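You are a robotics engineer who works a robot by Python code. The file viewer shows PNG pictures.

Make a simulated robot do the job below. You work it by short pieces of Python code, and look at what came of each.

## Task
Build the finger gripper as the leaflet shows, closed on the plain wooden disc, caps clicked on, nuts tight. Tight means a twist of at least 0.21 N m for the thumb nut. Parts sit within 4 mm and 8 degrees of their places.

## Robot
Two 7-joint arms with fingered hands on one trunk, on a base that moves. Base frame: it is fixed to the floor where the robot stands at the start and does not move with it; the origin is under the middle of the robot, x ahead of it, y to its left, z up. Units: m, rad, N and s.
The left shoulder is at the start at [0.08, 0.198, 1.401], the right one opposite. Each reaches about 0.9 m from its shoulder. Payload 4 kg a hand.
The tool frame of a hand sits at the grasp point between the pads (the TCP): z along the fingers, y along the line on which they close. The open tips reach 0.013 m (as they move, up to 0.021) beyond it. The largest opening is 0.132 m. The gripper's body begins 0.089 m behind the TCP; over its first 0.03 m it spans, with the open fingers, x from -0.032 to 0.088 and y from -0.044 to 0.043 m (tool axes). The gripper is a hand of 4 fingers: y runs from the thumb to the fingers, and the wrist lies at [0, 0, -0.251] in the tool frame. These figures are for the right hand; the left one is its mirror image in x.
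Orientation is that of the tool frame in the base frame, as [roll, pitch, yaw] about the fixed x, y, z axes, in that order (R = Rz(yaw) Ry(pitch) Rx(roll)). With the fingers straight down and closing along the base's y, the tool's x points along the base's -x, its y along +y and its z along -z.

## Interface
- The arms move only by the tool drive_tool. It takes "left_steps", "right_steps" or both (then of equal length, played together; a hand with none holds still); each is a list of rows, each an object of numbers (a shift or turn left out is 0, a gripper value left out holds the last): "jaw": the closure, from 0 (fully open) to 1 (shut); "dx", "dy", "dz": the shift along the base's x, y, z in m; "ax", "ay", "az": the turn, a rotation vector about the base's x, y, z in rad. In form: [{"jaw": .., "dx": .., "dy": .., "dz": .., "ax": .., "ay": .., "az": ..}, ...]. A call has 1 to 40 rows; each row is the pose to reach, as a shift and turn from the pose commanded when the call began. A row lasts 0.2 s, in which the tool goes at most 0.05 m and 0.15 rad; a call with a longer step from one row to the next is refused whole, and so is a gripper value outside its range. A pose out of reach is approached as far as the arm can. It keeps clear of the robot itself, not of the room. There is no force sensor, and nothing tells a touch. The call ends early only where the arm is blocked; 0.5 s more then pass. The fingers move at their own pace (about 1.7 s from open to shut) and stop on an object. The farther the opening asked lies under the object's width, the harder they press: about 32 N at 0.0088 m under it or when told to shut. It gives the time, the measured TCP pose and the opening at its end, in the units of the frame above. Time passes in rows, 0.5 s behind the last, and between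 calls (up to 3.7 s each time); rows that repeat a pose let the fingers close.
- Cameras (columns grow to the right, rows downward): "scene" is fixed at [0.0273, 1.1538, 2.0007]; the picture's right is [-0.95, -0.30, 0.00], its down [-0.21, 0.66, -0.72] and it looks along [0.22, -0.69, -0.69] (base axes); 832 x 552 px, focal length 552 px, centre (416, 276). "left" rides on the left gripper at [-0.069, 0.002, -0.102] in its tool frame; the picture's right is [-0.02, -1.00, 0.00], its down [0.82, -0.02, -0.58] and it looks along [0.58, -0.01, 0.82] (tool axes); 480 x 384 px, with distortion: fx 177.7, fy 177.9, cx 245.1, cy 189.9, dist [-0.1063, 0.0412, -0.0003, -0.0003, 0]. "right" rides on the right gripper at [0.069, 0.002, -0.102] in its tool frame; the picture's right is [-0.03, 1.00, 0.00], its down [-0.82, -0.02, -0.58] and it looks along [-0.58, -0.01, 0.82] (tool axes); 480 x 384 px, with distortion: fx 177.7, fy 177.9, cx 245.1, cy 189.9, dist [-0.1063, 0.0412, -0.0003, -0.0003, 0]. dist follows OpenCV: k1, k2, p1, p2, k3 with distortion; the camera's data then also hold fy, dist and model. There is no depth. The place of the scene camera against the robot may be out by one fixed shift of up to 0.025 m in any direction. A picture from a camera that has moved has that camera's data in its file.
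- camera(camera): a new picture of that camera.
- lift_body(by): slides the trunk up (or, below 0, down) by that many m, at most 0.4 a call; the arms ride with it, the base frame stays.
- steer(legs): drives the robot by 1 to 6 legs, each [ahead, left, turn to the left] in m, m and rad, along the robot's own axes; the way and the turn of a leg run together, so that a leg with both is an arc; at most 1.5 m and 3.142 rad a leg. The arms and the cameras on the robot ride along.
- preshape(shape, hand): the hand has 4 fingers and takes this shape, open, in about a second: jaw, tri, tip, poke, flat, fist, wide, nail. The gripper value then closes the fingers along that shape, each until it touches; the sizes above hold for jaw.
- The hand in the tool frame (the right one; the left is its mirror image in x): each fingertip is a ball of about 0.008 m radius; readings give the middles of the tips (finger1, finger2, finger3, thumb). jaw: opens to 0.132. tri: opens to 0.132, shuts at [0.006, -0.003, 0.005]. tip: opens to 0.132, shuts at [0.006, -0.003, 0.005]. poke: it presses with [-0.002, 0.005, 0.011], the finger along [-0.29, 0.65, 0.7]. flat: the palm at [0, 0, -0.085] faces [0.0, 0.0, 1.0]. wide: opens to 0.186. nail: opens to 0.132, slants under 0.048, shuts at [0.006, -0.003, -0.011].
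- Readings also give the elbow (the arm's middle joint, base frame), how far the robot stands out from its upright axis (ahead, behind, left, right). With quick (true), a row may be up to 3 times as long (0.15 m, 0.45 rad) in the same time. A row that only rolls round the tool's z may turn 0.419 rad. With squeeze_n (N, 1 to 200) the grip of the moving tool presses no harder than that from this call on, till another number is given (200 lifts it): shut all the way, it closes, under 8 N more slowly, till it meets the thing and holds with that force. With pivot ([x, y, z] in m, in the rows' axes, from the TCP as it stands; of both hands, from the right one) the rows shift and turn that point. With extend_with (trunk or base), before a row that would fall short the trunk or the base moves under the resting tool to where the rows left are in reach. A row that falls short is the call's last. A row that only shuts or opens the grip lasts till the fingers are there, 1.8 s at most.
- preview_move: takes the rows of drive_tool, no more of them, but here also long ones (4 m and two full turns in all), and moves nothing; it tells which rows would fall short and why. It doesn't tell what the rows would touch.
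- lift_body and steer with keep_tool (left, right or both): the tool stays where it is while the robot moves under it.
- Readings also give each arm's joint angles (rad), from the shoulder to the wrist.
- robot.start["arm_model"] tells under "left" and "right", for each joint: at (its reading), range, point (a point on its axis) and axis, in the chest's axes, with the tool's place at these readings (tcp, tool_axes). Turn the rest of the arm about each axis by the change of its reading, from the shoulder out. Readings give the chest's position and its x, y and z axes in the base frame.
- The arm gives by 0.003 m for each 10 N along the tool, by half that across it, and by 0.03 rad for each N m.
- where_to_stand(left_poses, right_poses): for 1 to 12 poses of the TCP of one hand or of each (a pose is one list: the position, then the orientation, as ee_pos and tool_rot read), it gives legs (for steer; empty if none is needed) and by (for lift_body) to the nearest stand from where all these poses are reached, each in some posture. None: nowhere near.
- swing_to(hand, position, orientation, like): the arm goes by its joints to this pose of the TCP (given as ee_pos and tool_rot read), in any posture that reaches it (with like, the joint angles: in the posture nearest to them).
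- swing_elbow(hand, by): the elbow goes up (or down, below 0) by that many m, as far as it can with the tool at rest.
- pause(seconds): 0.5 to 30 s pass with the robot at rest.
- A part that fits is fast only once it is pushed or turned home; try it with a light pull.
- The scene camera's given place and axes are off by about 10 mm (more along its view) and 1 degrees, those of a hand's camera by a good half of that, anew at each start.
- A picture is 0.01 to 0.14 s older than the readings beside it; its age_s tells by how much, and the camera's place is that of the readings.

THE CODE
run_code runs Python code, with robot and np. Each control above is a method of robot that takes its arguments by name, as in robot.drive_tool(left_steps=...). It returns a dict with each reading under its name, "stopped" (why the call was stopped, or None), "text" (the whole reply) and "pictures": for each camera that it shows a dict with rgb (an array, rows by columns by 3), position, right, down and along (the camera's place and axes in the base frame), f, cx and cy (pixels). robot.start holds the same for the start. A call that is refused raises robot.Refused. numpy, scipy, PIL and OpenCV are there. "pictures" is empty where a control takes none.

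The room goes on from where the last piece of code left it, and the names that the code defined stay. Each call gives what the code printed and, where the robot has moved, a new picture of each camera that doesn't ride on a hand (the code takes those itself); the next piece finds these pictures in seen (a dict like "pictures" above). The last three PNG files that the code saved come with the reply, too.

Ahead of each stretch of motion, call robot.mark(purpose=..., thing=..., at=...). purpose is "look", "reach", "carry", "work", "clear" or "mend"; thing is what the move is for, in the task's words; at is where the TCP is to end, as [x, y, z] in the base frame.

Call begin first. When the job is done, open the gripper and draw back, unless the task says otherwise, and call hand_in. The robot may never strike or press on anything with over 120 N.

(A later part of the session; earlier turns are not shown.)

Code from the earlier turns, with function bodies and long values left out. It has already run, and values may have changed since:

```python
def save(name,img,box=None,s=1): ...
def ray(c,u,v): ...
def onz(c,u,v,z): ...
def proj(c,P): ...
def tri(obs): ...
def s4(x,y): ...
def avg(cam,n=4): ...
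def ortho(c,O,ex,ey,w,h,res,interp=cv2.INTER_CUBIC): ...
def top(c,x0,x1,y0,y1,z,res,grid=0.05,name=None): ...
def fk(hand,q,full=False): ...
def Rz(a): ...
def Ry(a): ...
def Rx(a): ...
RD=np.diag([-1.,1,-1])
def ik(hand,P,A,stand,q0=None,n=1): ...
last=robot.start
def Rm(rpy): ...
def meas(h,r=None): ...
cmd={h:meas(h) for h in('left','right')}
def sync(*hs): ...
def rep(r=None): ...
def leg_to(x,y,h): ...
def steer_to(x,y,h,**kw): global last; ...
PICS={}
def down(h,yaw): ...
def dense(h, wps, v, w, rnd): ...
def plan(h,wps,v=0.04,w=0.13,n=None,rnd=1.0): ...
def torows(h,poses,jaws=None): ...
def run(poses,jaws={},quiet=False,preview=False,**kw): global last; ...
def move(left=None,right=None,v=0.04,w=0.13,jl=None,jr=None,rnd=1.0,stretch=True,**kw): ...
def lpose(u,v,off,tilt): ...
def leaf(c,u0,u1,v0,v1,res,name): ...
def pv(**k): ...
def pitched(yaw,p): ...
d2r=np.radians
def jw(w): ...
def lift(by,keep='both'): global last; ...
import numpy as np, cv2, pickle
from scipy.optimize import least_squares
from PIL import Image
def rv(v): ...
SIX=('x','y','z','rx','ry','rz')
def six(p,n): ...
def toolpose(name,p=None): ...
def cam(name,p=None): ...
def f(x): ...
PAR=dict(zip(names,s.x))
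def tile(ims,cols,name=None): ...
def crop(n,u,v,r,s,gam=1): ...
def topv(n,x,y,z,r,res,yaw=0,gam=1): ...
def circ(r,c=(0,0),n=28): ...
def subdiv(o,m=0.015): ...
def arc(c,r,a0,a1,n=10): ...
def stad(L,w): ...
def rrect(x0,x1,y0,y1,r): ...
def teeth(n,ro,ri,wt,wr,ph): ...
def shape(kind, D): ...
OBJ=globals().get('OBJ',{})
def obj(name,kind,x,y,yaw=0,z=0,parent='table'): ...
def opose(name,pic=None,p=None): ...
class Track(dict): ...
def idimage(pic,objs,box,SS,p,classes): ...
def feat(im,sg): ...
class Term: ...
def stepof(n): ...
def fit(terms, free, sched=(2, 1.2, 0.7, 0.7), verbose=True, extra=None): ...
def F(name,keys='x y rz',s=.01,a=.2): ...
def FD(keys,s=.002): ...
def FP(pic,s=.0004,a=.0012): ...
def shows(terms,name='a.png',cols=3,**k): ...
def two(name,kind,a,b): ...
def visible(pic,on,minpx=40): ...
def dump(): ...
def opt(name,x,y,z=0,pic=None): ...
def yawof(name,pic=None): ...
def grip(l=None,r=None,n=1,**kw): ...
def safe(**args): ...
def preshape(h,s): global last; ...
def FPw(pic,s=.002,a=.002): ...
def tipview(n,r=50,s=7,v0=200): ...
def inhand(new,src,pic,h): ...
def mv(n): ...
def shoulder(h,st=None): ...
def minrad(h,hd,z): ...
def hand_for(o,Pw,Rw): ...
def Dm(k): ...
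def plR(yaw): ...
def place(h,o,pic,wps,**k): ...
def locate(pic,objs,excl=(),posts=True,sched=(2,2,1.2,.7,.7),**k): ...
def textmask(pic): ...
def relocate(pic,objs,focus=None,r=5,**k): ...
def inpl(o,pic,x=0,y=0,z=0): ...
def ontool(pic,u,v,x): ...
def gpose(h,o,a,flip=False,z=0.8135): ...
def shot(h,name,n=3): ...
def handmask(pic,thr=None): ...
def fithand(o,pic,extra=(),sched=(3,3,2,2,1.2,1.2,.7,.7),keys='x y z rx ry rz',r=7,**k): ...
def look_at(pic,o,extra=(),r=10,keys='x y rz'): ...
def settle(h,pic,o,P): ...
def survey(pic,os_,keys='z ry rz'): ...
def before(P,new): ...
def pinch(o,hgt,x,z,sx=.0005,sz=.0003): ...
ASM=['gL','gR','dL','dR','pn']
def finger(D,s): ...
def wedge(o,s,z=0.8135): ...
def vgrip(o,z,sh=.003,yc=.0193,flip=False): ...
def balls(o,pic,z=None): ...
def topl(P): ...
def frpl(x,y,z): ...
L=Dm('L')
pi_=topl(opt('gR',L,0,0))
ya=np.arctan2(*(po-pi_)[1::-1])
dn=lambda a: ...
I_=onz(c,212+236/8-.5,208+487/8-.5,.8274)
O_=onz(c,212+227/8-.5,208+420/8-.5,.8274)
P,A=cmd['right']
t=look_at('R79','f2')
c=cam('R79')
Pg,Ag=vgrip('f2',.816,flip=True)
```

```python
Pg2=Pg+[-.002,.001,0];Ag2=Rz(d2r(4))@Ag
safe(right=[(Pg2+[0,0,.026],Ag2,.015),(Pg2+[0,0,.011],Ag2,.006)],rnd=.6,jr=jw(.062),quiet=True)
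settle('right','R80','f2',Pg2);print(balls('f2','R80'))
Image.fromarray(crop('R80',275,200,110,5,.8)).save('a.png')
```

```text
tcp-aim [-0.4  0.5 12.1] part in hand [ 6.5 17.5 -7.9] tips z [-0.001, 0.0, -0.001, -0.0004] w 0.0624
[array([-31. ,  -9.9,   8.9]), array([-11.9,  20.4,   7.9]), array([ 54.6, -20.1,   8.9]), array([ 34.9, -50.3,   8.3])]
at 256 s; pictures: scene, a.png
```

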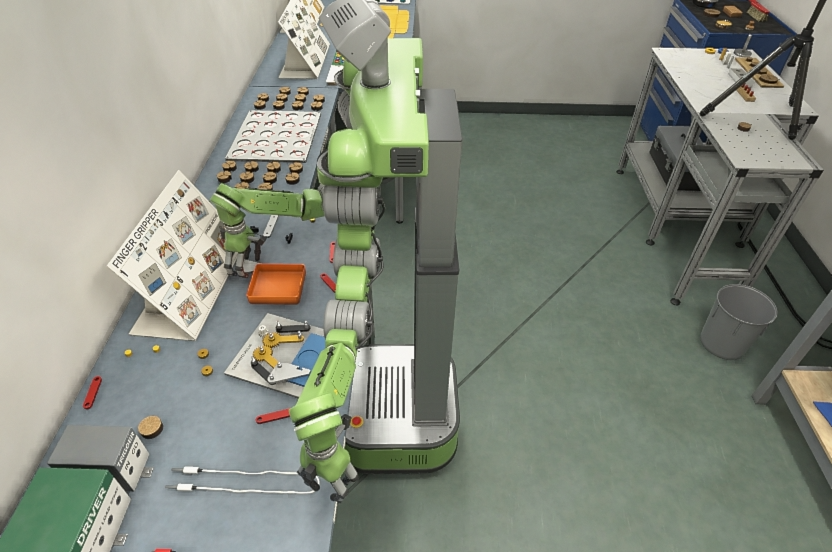

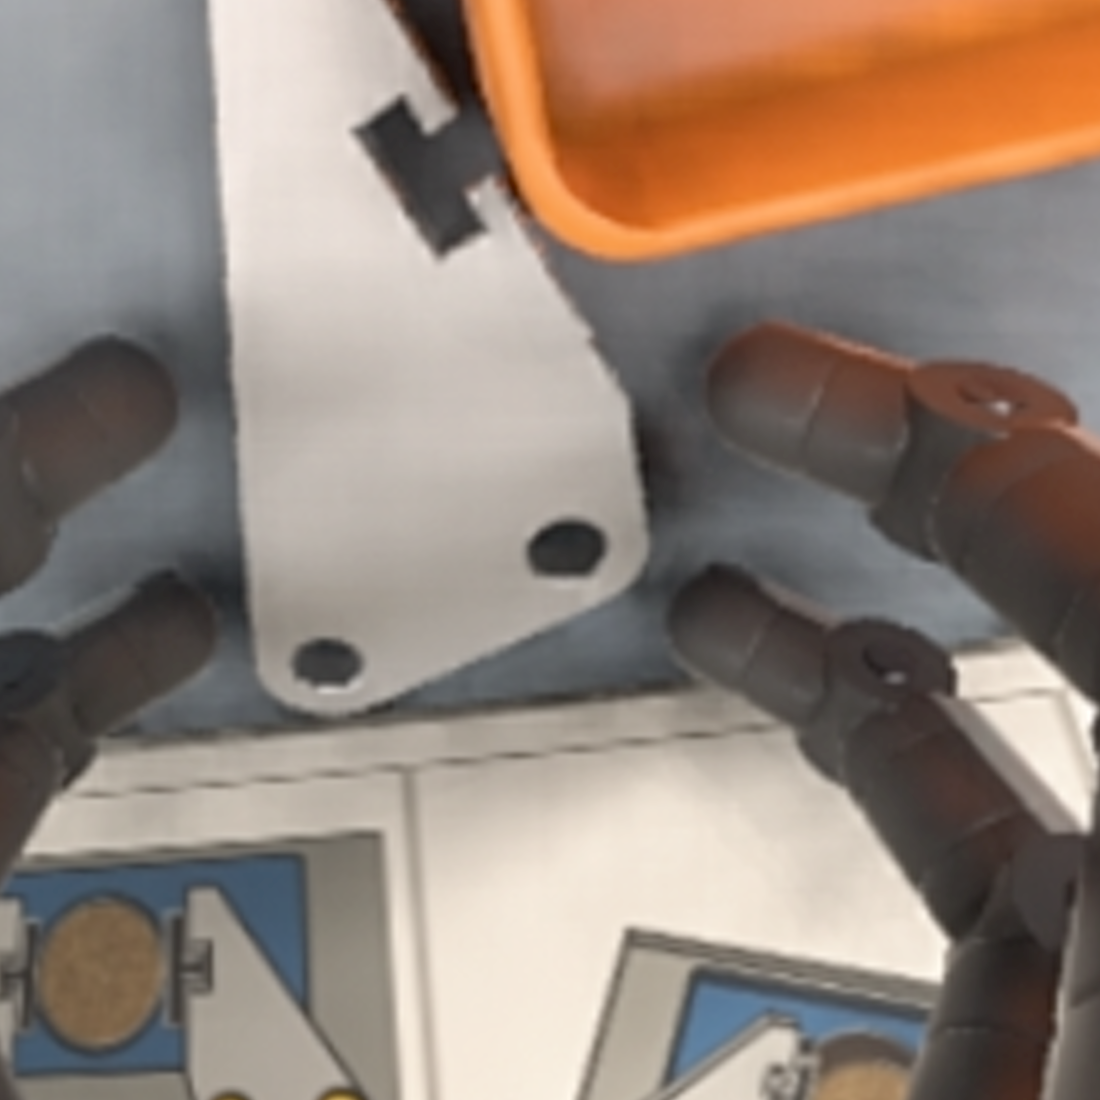

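```python
P0=cmd['right'][0].copy();P0[2]=0
seq=[(.058,.8245),(.054,.8215),(.050,.8185),(.046,.8160),(0,.8150),(0,.8145),(0,.8145),(0,.8145),(0,.8145)]
run({'right':[(P0+[0,0,z],Ag2) for w,z in seq]},{'right':[jw(w) for w,z in seq]},squeeze_n=5,quiet=True)
print(last['right_width'],last['right_fingertips'],last['right_ee_pos'])
shot('right','R81');inhand('fh','f2','R80','right');PAR['fh.z']=.003;PAR['fh.rz']=d2r(-54.5);PAR['fh.x']=.003;PAR['fh.y']=.02
t=fithand('fh','R81');tile([crop('R81',255,190,70,5,.7),t.show(S=4)],2,'a.png')
```

```text
0.0458 [[0.0185, 0.0305, -0.0091], [-0.0181, 0.0298, -0.0088], [-0.0175, -0.0302, -0.0088], [0.018, -0.0315, -0.0085]] [0.9184, 0.1103, 0.819]
fh R81 [ 3.56 20.24  1.46] [  0.81   0.57 -52.94] q 0.81
at 258 s; pictures: scene, a.png
```

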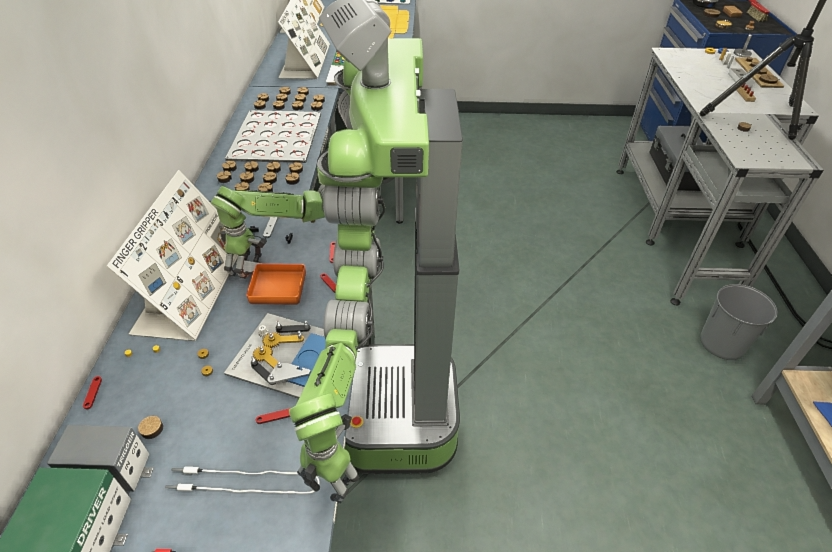

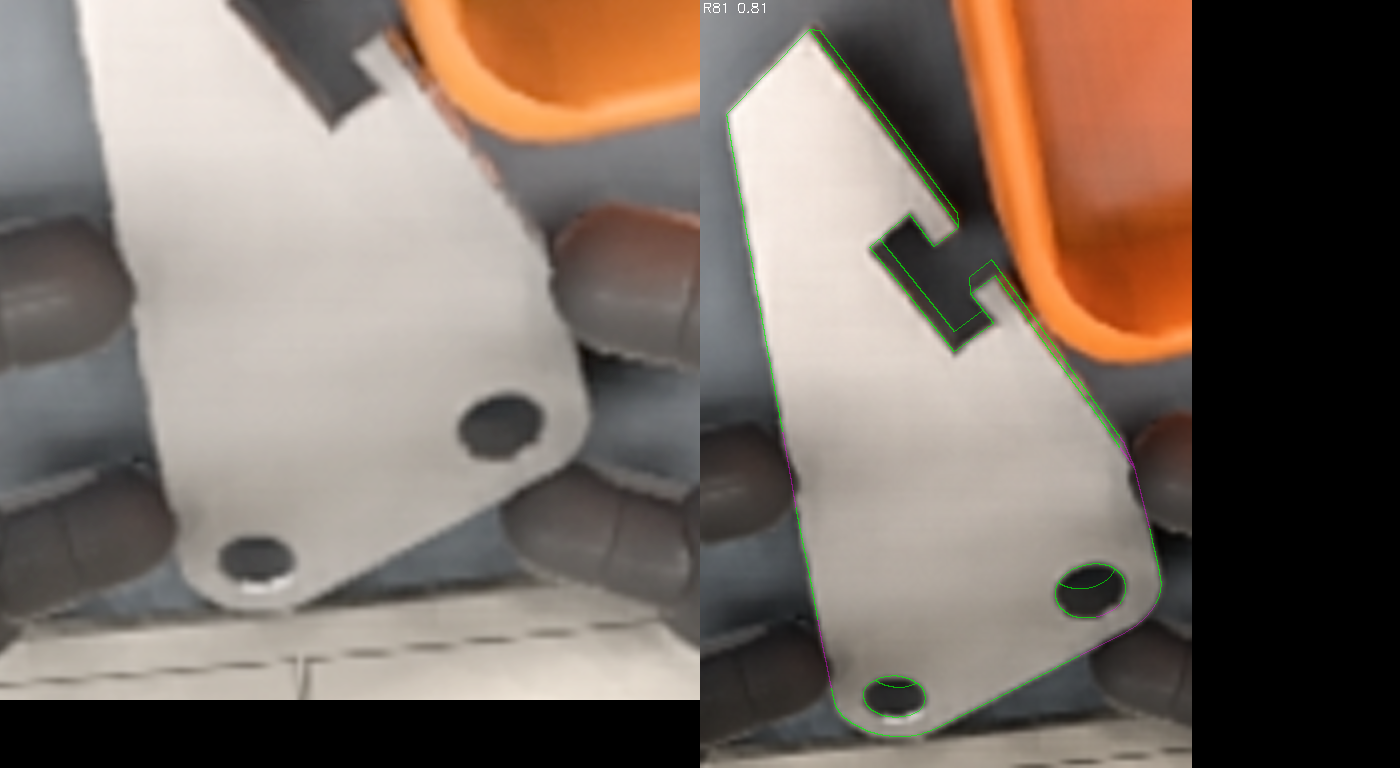

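```python
run({'right':[(P0+[0,y*1e-3,z],Ag2) for y,z in[(0,.816),(0,.8175),(0,.8185),(0,.8195),(0,.821),(-2,.823),(-6,.826),(-10,.829)]]},quiet=True)
shot('right','R82');t=fithand('fh','R82');print(last['right_width'],last['right_fingertips'],last['right_ee_pos'])
tile([crop('R82',255,190,70,5,.7),t.show(S=4)],2,'a.png')
```

```text
fh R82 [ 3.45 20.33  0.56] [  0.01  -0.55 -52.71] q 0.80
0.0481 [[0.0185, 0.0305, -0.0091], [-0.0181, 0.0298, -0.0088], [-0.018, -0.029, -0.0088], [0.018, -0.0315, -0.0085]] [0.9169, 0.0992, 0.8288]
at 260 s; pictures: scene, a.png
```

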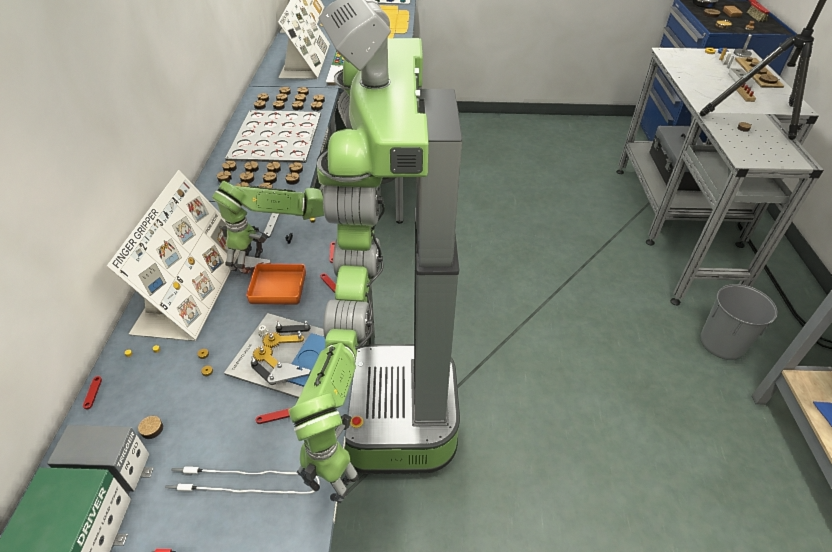

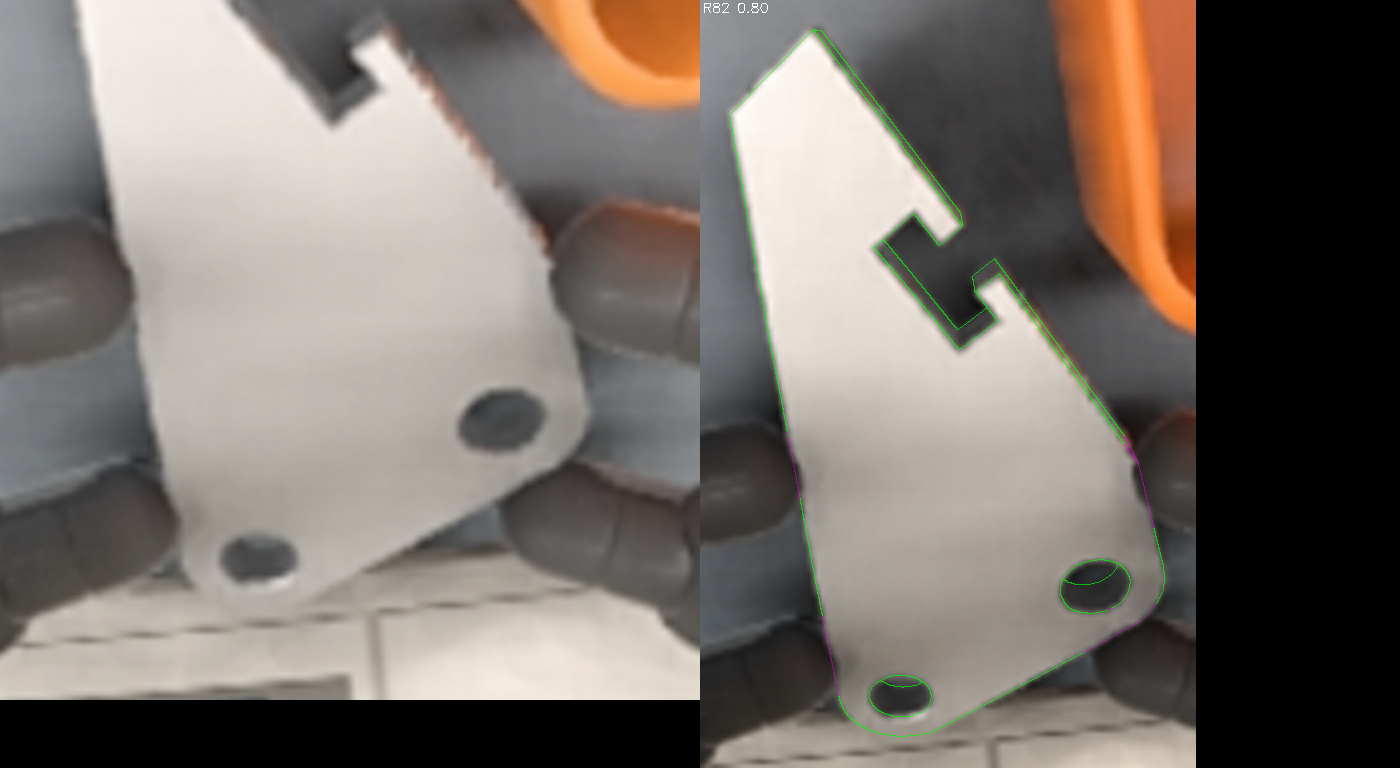

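```python
Rw=plR(ya)@Ry(d2r(-2));Ph,Ah=hand_for('fh',frpl(pi_[0],pi_[1],35),Rw);Pe,_=hand_for('fh',frpl(pi_[0],pi_[1],10),Rw)
robot.mark(purpose='carry',thing='finger plate',at=[float(x) for x in Pe])
W=[([.917,.09,.85],dn(4),.012),([.915,.095,.872],dn(3),.02),([.875,.15,.88],dn(-5)),([.77,.225,.884],dn(-22)),(Ph+[.04,-.025,.018],Ah),(Ph+[.003,-.002,.008],Ah,.025),(Ph,Ah,.015)]
r=safe(right=W,v=.04,rnd=1.5)
shot('right','R83');T=locate('R83',ASM+['fh'])
t=fithand('fh','R83',extra=['pl']+ASM,sched=(3,2,2,1.2,1.2,.7,.7,.7))
print(inpl('fh','R83'),inpl('fh','R83',Dm('f.d')))
tile([crop('R83',250,170,130,3,.8),t.show(S=4)],2,'a.png')
```

```text
t 263.8 stopped None base [0.4559, 0.0281, 0.329] chest z 1.2831
  left [0.36   0.6995 0.9024] rot [-3.14, -0.004, 1.395] w 0.0278 err mm [-0.1  1.7  0.3] deg [ 0.1  -0.08 -0.  ] q [1.475, 0.051, 1.011, 0.923, 1.072, -2.609, -0.909]
  right [0.607  0.3129 0.8651] rot [-3.124, 0.018, 2.476] w 0.0362 err mm [-1.1  0.7 -0.6] deg [ 0.02 -0.22 -0.06] q [-1.218, -0.017, 0.922, 1.044, 2.08, 2.594, 2.726]
R83 corr [-0.3 -0.   0.4 -4.5  4.2 -3.1] [0.45, 0.61]
fh R83 [ 3.7  17.43 -2.57] [-10.54 -10.45 -53.26] q 0.03
(array([-72.18, -55.81,  31.64]), array([-10.55, -12.13, -90.18])) (array([-72.3 , -94.62,  39.98]), array([-10.55, -12.13, -90.18]))
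at 264 s; pictures: scene, a.png
```

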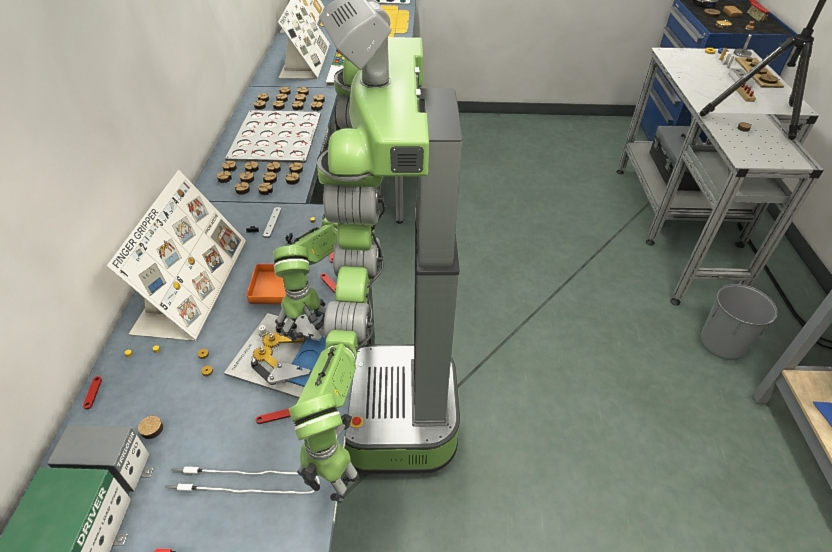

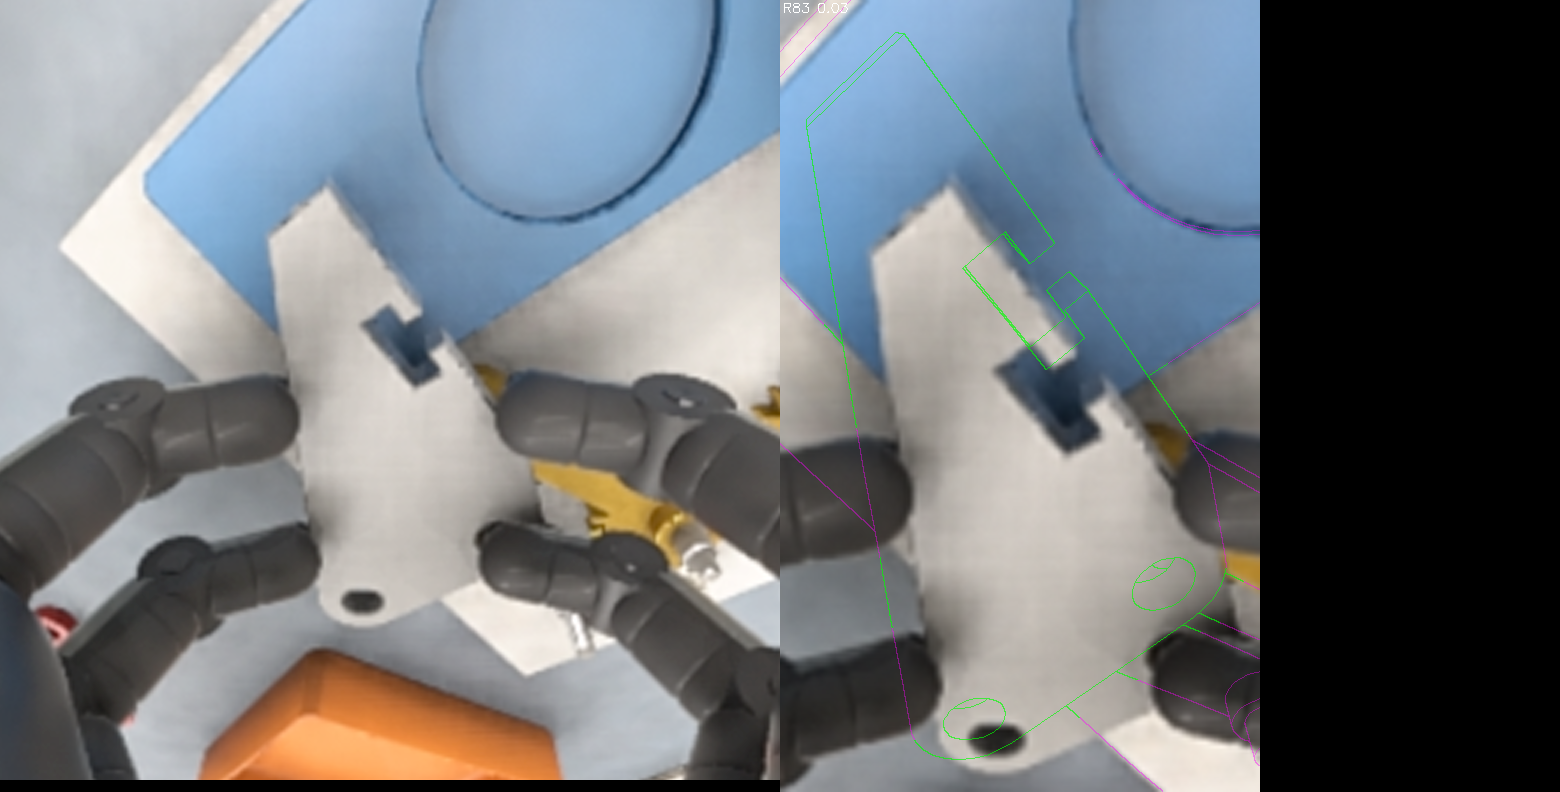

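```python
rr=robot.camera(camera='right');print(rr['text'][:900])
shot('right','R84');shot('scene','S84');shot('left','L84')
tile([crop('R84',250,170,130,3,.8),crop('S84',290,335,39,10,.8)],2,'a.png')
Image.fromarray(cv2.resize(PICS['L84']['rgb'],None,fx=2,fy=2,interpolation=cv2.INTER_CUBIC)).save('b.png')
```

```text
taken
at 264 s; pictures: a.png, b.png
```

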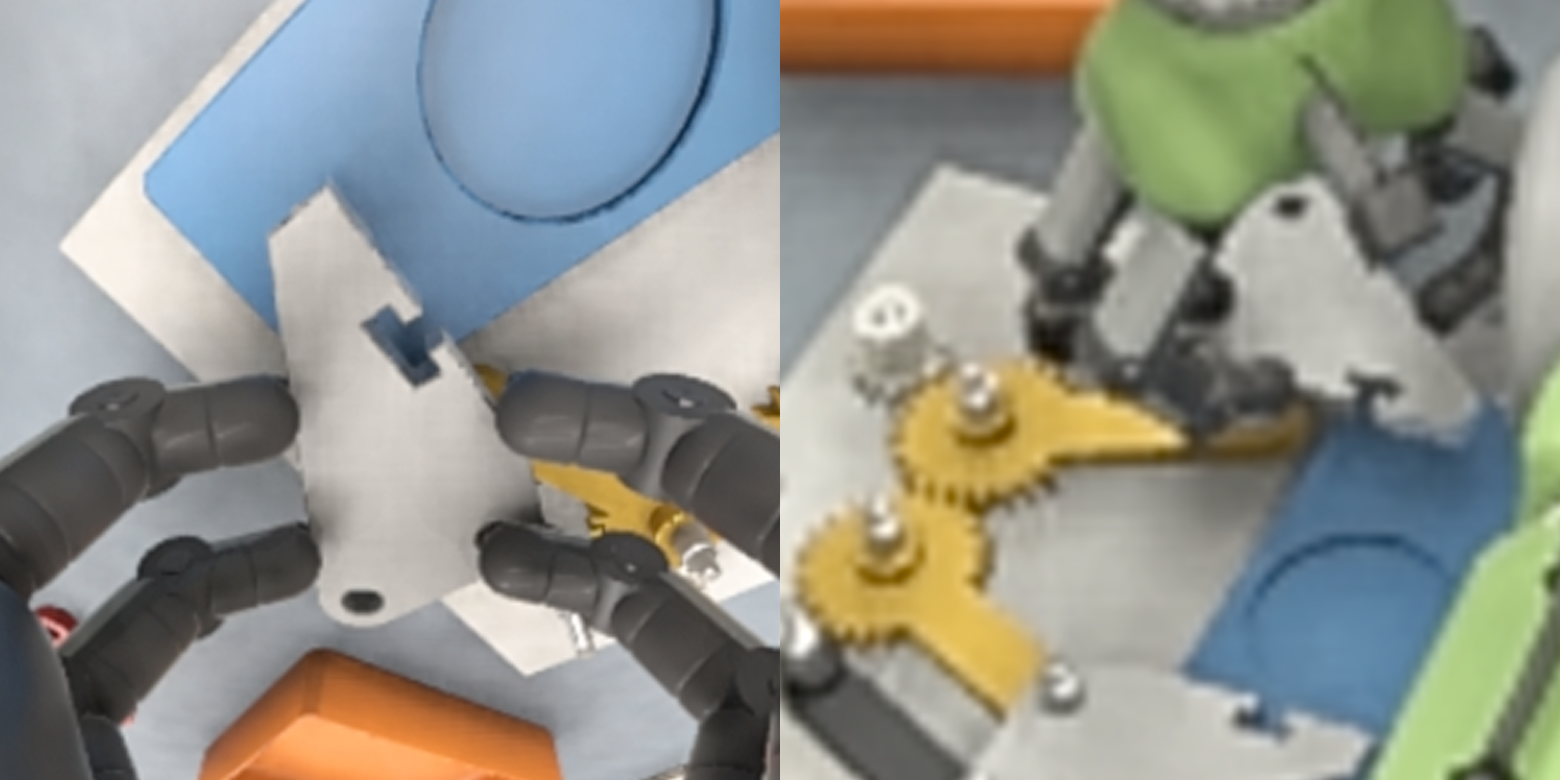

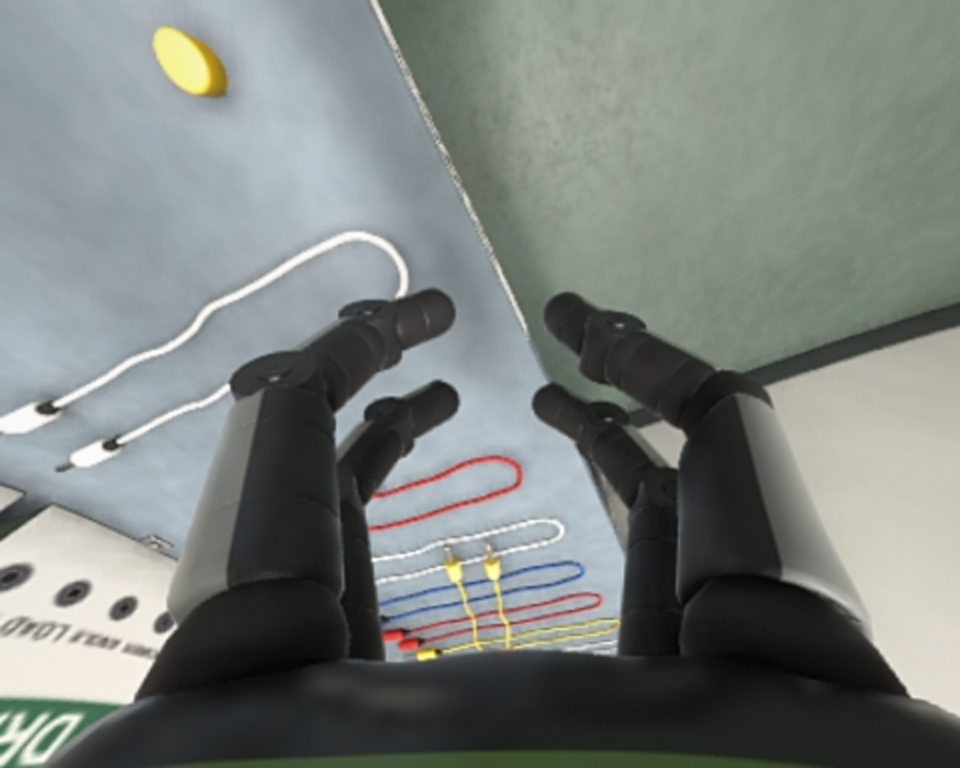

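```python
T=locate('R84',ASM,excl=[[(200,90),(240,90),(310,190),(310,255),(215,255)]])
c=cam('R84');uv=lambda a,b:np.array([120+(a+.5)/3-.5,40+(b+.5)/3-.5])
tt=Dm('f.t');pts=np.array([[Dm('f.d'),0,tt],[-.0162,-.0799,tt],[-.0041,-.0799,tt],[-.0068,-.0597,tt],[-.0068,-.0436,tt]]);ob=[uv(362,601),uv(326,187),uv(269,237),uv(361,323),uv(415,390)]
obj('fR','fR',-.069,-.054,d2r(-90),.03,'pl');PAR['fR.rx']=.25
def res(x):
    p=dict(PAR);p.update({'fR.'+k:v for k,v in zip(SIX,x)});t,R=opose('fR',None,p);return (proj(c,pts@R.T+t)-ob).ravel()
s=least_squares(res,six(PAR,'fR'));print(s.x[:3]*1e3,np.degrees(s.x[3:]),s.fun.round(1))
for k,v in zip(SIX,s.x):PAR['fR.'+k]=v
t=Term('R84',['pl']+ASM+['fR'],focus='fR',r=4,dil=3);fit([t],F('fR','x y z rx ry rz'),sched=(2,1.2,1.2,.7,.7))
print('I',inpl('fR',None),'O',inpl('fR',None,Dm('f.d'))[0],'tip',inpl('fR',None,-.0162,-.08)[0],inpl('fR',None,-.004,-.08)[0])
print(balls('fR','R84'))
t_,R_=opose('fR')
for o in('gR','dR'): print(o,'pin top in finger frame',np.round(R_.T@(opt(o,L,0,.0298)-t_)*1e3,1))
tile([t.show(S=5),Term('S84',['pl']+ASM+['fR'],focus='fR',r=12).show(S=10)],2,'a.png')
```

```text
R84 corr [-0.4 -0.2  0.3 -3.6  2.8 -2.6] [0.6, 0.59]
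[-56.9204 -60.2205  33.1483] [  0.5117   1.6653 -91.1457] [ 0.1  0.   0.2  0.1 -0.2 -0.2 -0.1  0.1 -0.1 -0. ]
fR.x=-56.83(0.09|-0.01) fR.y=-60.39(0.11|0.01) fR.z=32.31(0.22|0.03) fR.rx=-0.59(0.25|-0.02) fR.ry=0.15(0.25|0.04) fR.rz=-91.07(0.10|0.01)
q [('R84', 0.68)]
I (array([-56.83, -60.39,  32.31]), array([ -0.59,   0.15, -91.07])) O [ -57.57 -100.08   32.21] tip [-136.51  -42.7    33.17] [-136.73  -54.9    33.14]
[array([-22.1, -29.5,  12.9]), array([-2.4,  1.2, 15.4]), array([ 37.9, -29. ,  15.2]), array([ 17.6, -59.2,  13.7])]
gR pin top in finger frame [ -6.3 -12.6  -2.7]
dR pin top in finger frame [ 34.2 -11.4  -2.5]
at 264 s; pictures: a.png
```

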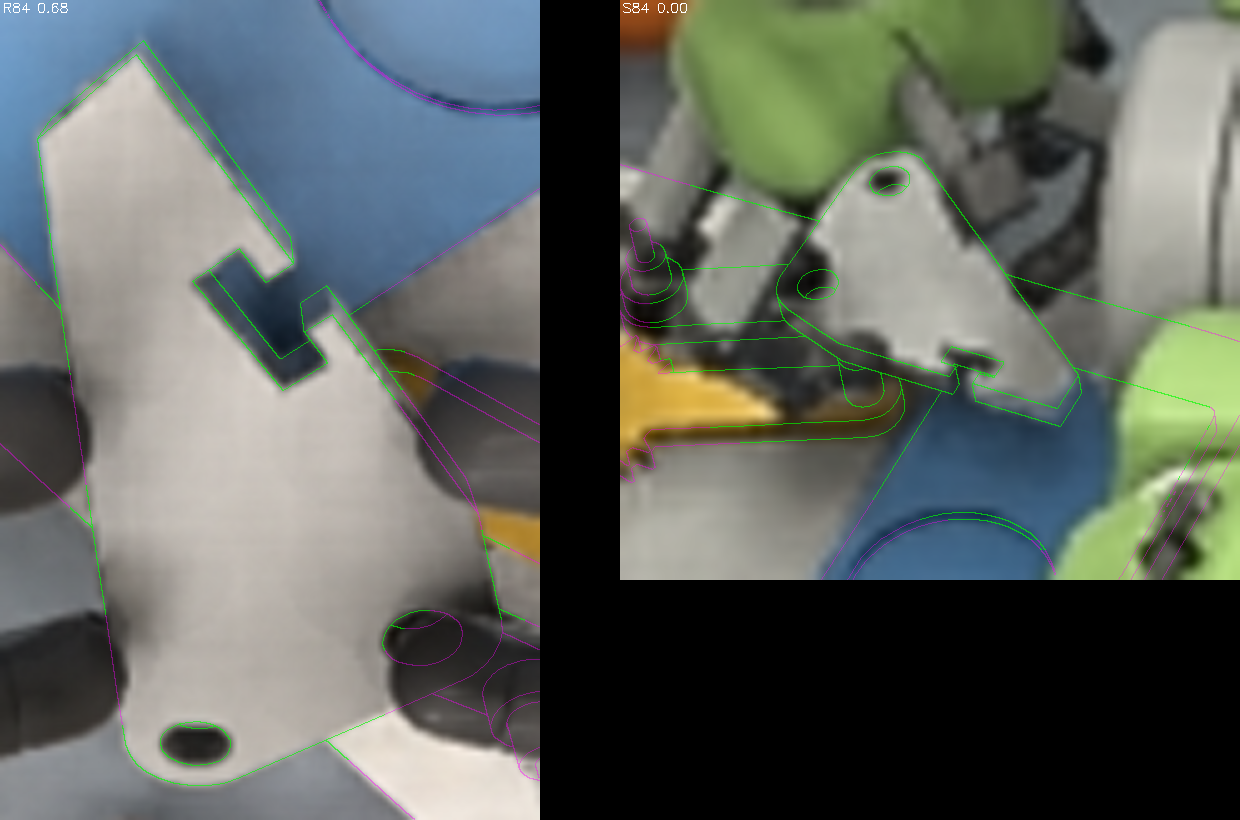

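```python
print(last['right_fingertips'])
P,A=cmd['right'];Rp=opose('pl')[1]
dv=Rp@np.array([-.0125,.0064,0])
robot.mark(purpose='mend',thing='finger plate',at=[float(x) for x in P+dv])
safe(right=[(P+.6*dv+[0,0,-.0005],A,.003)],quiet=True)
shot('right','R85');T=locate('R85',ASM,excl=[[(200,90),(240,90),(310,190),(310,255),(215,255)]])
PAR['fR.x']-=.007;PAR['fR.y']+=.0035
t=Term('R85',['pl']+ASM+['fR'],focus='fR',r=8,dil=3);fit([t],F('fR','x y z rx ry rz'),sched=(4,3,2,1.2,1.2,.7,.7))
print(balls('fR','R85'),last['right_width'])
tile([crop('R85',250,170,130,3,.8),t.show(S=4)],2,'a.png')
```

```text
[[0.0178, 0.0236, -0.012], [-0.0187, 0.0255, -0.0135], [-0.0178, -0.0248, -0.0124], [0.0186, -0.026, -0.0119]]
R85 corr [-1.3 -0.3 -0.8 -2.9  2.2 -2.9] [0.57, 0.51]
fR.x=-63.64(0.13|0.04) fR.y=-56.10(0.13|-0.06) fR.z=32.28(0.24|-0.16) fR.rx=-0.66(0.26|-0.09) fR.ry=-0.30(0.27|-0.17) fR.rz=-91.17(0.10|-0.02)
q [('R85', 0.67)]
[array([-21.9, -29.7,  13.5]), array([-1.9,  0.6, 13.7]), array([ 38.2, -29.7,  14.3]), array([ 17.9, -59.3,  13.9])] 0.0351
at 265 s; pictures: scene, a.png
```

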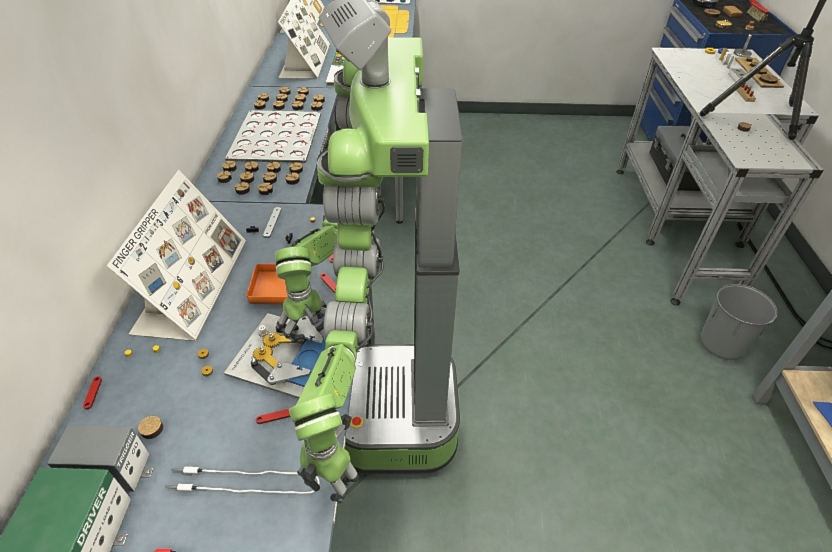

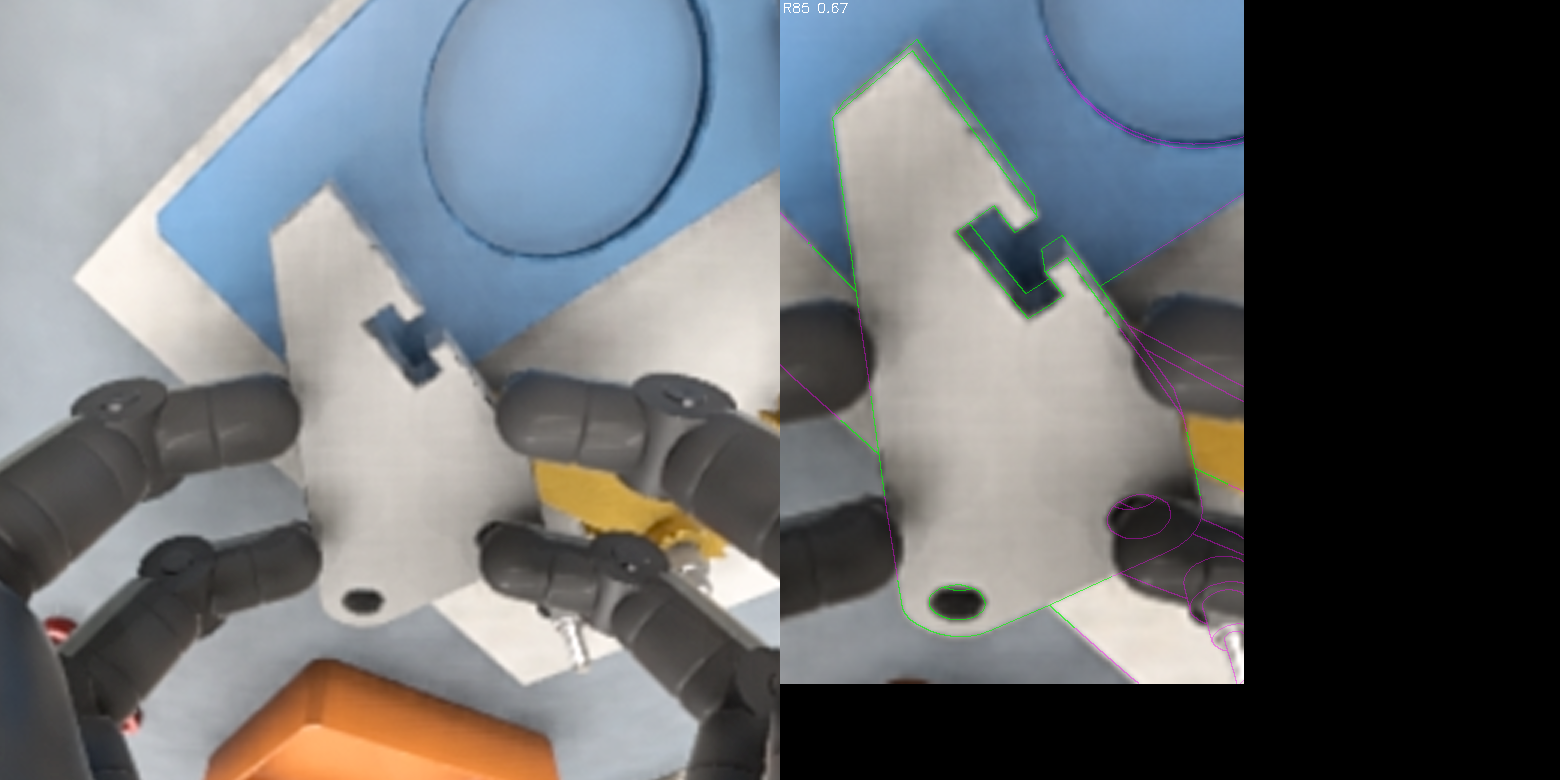

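```python
t2=Term('R85',['pl']+ASM+['fR'],focus='gR',r=4,dil=3);sv=PAR['gR.rz'];fit([t2],F('gR','rz'),sched=(2,1.2,.7));PAR['gR.rz']=sv
inhand('fh','fR','R85','right')
Rw=opose('fR')[1]
Rw=plR(d2r(-89.8))@Ry(PAR['fR.ry'])@Rx(PAR['fR.rx'])
place('right','fh','R85',[(frpl(-69.3,-54.0,32.0),Rw,.003),(frpl(-69.3,-54.0,30.0),Rw,.002)],quiet=True)
shot('right','R86');T=locate('R86',ASM+['fh'])
t=fithand('fh','R86',extra=['pl']+ASM,sched=(3,2,2,1.2,1.2,.7,.7,.7))
print(inpl('fh','R86'),inpl('fh','R86',Dm('f.d')),last['right_width'],(last['right_ee_pos']-cmd['right'][0])*1e3)
tile([crop('R86',255,215,65,6,.7),t.show(S=4)],2,'a.png')
```

```text
gR.rz=203.29(0.22|0.07)
q [('R85', 0.25)]
R86 corr [-0.9  0.9 -0.9 -2.   0.8 -1.4] [0.58, 0.63]
fh R86 [18.76 23.38 -3.91] [ -2.01   0.73 -54.21] q 0.70
(array([-69.59, -55.46,  26.11]), array([ -1.85,  -1.06, -89.6 ])) (array([-69.31, -95.15,  26.84]), array([ -1.85,  -1.06, -89.6 ])) 0.0348 [ 0.593  -2.3569 -1.4461]
at 266 s; pictures: scene, a.png
```

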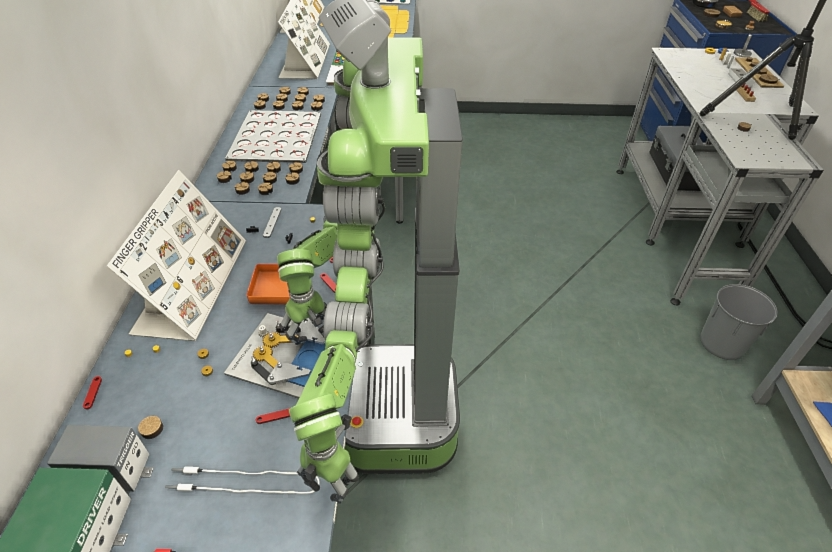

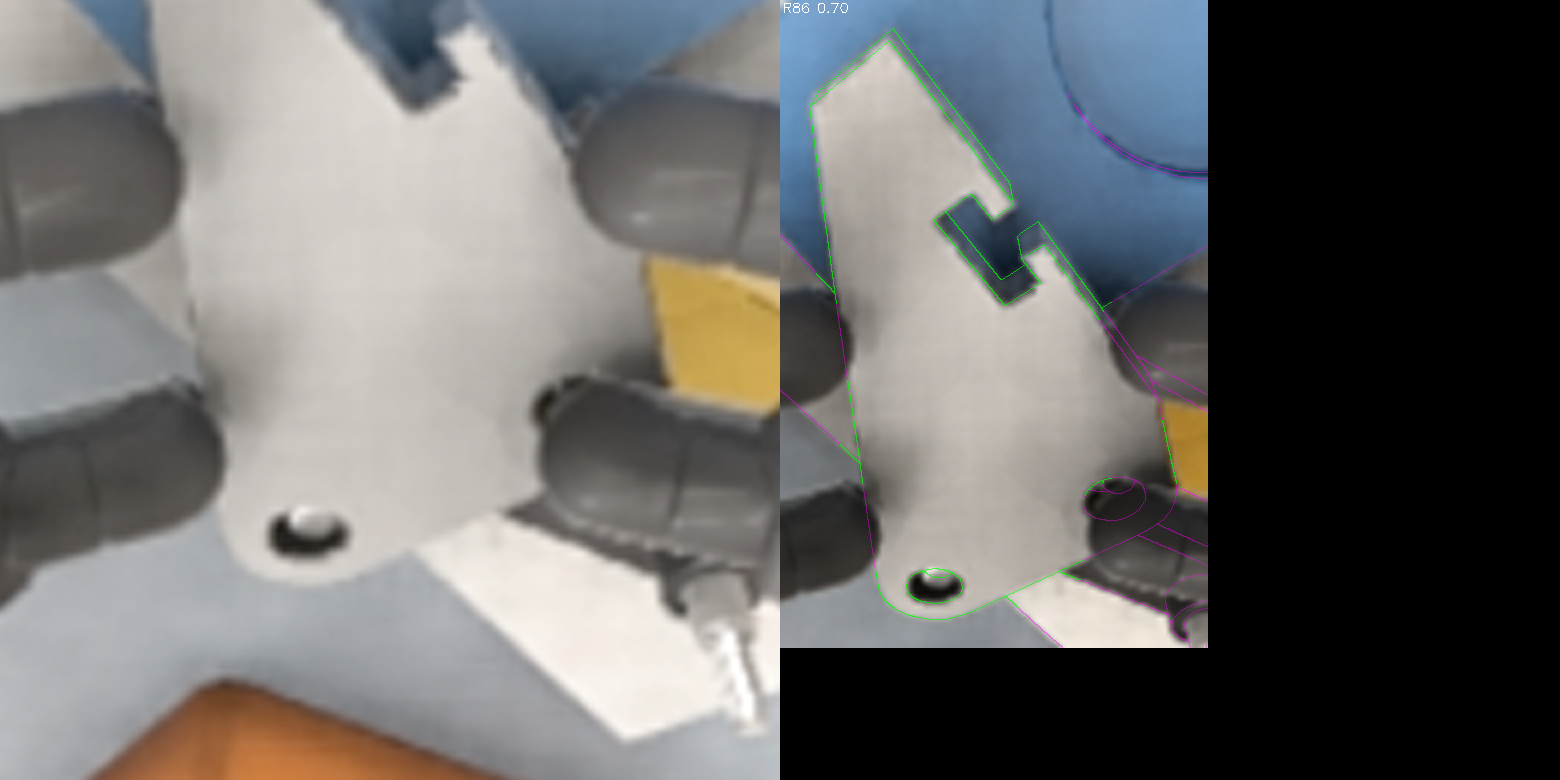

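```python
P,A=cmd['right']
safe(right=[(P+[0.0002,.0011,-.0012],A,.002)],quiet=True)
robot.mark(purpose='clear',thing='finger plate',at=[float(x) for x in P+[0,0,.01]])
grip(r=jw(.048),n=2,quiet=True)
P,A=cmd['right'];safe(right=[(P+[0,0,.008],A,.01)],quiet=True)
shot('right','R87');shot('scene','S87')
tile([crop('R87',255,190,110,4,.8),crop('S87',290,335,35,10,.8)],2,'a.png')
```

```text
at 269 s; pictures: scene, a.png
```

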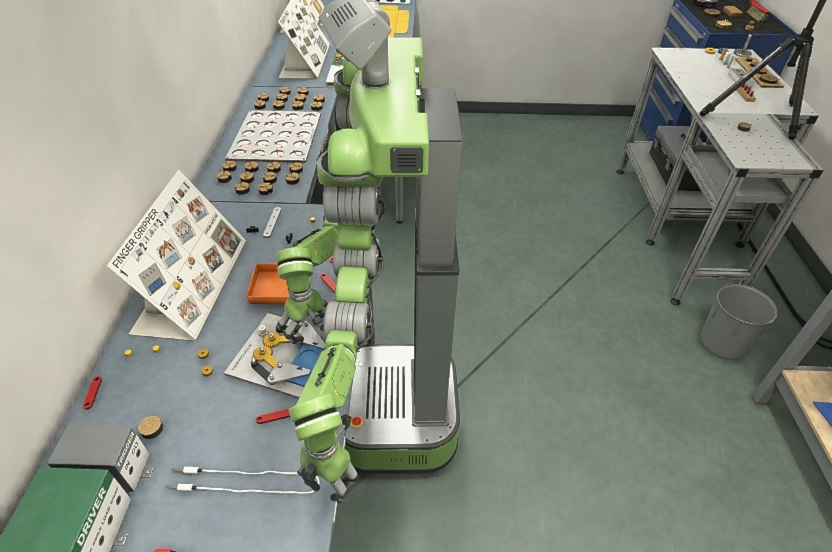

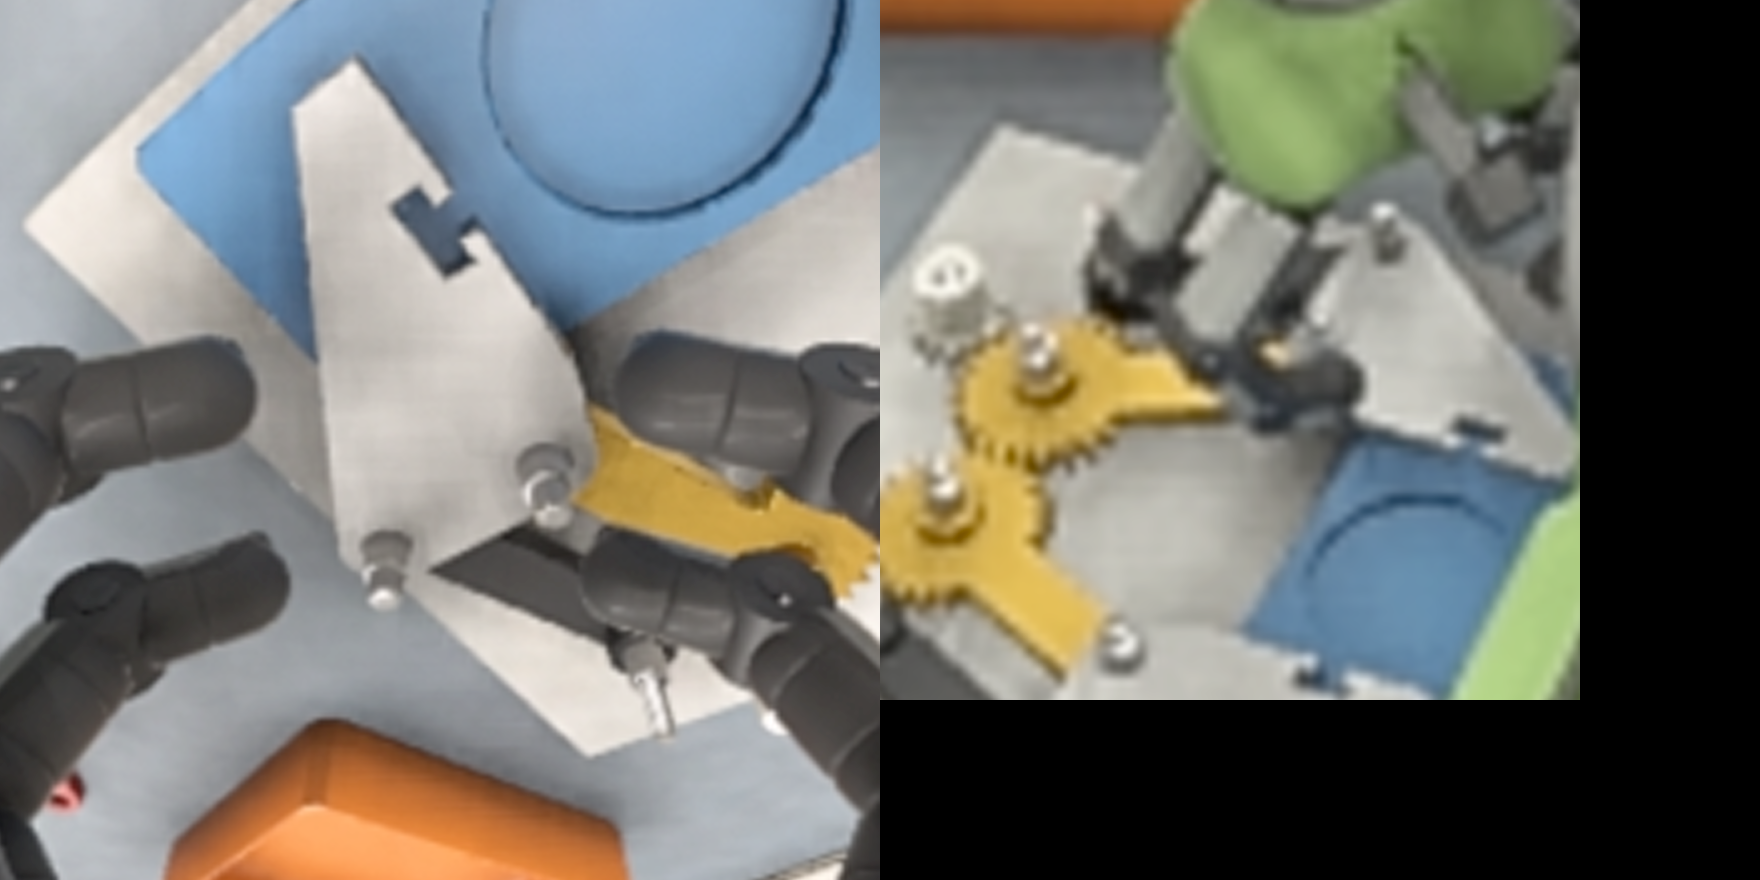

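```python
obj('fR','fR',-.0693,-.0542,d2r(-90),.0075,'pl');ASM.append('fR')
T=locate('R87',ASM)
t=Term('R87',['pl']+ASM,focus=['gR','dR','fR'],r=4,dil=3);fit([t],{**F('gR','rz'),**F('dR','rz'),**F('fR','x y z rx ry rz')},sched=(2,1.5,1.2,.7,.7))
t2=Term('R87',['pl']+ASM,focus=['gR','dR','fR'],r=4,dil=3);fit([t2],FD('pin.h pin.h2 pin.r2'),sched=(1.2,.7,.7))
tile([t.show(S=4)],1,'a.png');dump()
ims=[]
for nm,Pp in(('pad1',[.851,-.052,.828]),('pad2',[.99,-.054,.828])):
    cand=[]
    for n in PICS:
        if 'hand' not in PICS[n]: continue
        c=cam(n);d=np.array(Pp)-c['position'];dep=d@c['along']
        if dep>.5*np.linalg.norm(d):
            uv=proj(c,np.array(Pp))
            if 12<uv[0]<468 and 12<uv[1]<372 and not handmask(n)[int(uv[1]),max(int(uv[0])-25,0)]*handmask(n)[int(uv[1]),min(int(uv[0])+25,479)]: cand.append((np.linalg.norm(d),n,uv))
    cand.sort(key=lambda x:x[0]);print(nm,[(n,round(d,3)) for d,n,uv in cand[:12]])
    for d,n,uv in cand[:10]:
        im=crop(n,int(uv[0]),int(uv[1]),30,5,.5);cv2.putText(im,n,(2,12),0,.5,(255,255,255),1);ims.append(cv2.resize(im,(300,300)))
tile(ims,5,'b.png')
```

```text
R87 corr [-1.5  0.5 -0.7 -1.4  0.1 -1.9] [0.65, 0.65]
gR.rz=203.36(0.31|0.10) dR.rz=203.28(0.29|0.00) fR.x=-69.22(0.17|0.04) fR.y=-53.92(0.19|-0.02) fR.z=8.16(0.36|-0.05) fR.rx=0.75(0.40|-0.05) fR.ry=0.07(0.41|-0.08) fR.rz=-89.57(0.18|-0.02)
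q [('R87', 0.81)]
#pin.h=23.27(0.72|0.23) #pin.h2=30.19(0.39|0.03) #pin.r2=2.83(0.31|0.03)
q [('R87', 0.82)]
pad1 [('R39', np.float64(0.207)), ('R40', np.float64(0.21)), ('R23', np.float64(0.215)), ('R38', np.float64(0.224)), ('R35', np.float64(0.226)), ('R36', np.float64(0.236)), ('R34', np.float64(0.244)), ('R4', np.float64(0.293)), ('R52', np.float64(0.297)), ('R53', np.float64(0.298)), ('R58', np.float64(0.303)), ('R54', np.float64(0.309))]
pad2 [('R56', np.float64(0.169)), ('R59', np.float64(0.169)), ('R60', np.float64(0.169)), ('R55', np.float64(0.17)), ('R57', np.float64(0.173)), ('R61', np.float64(0.175)), ('R58', np.float64(0.177)), ('R54', np.float64(0.185)), ('R11', np.float64(0.198)), ('R62', np.float64(0.198)), ('R52', np.float64(0.204)), ('R53', np.float64(0.206))]
at 269 s; pictures: a.png, b.png
```

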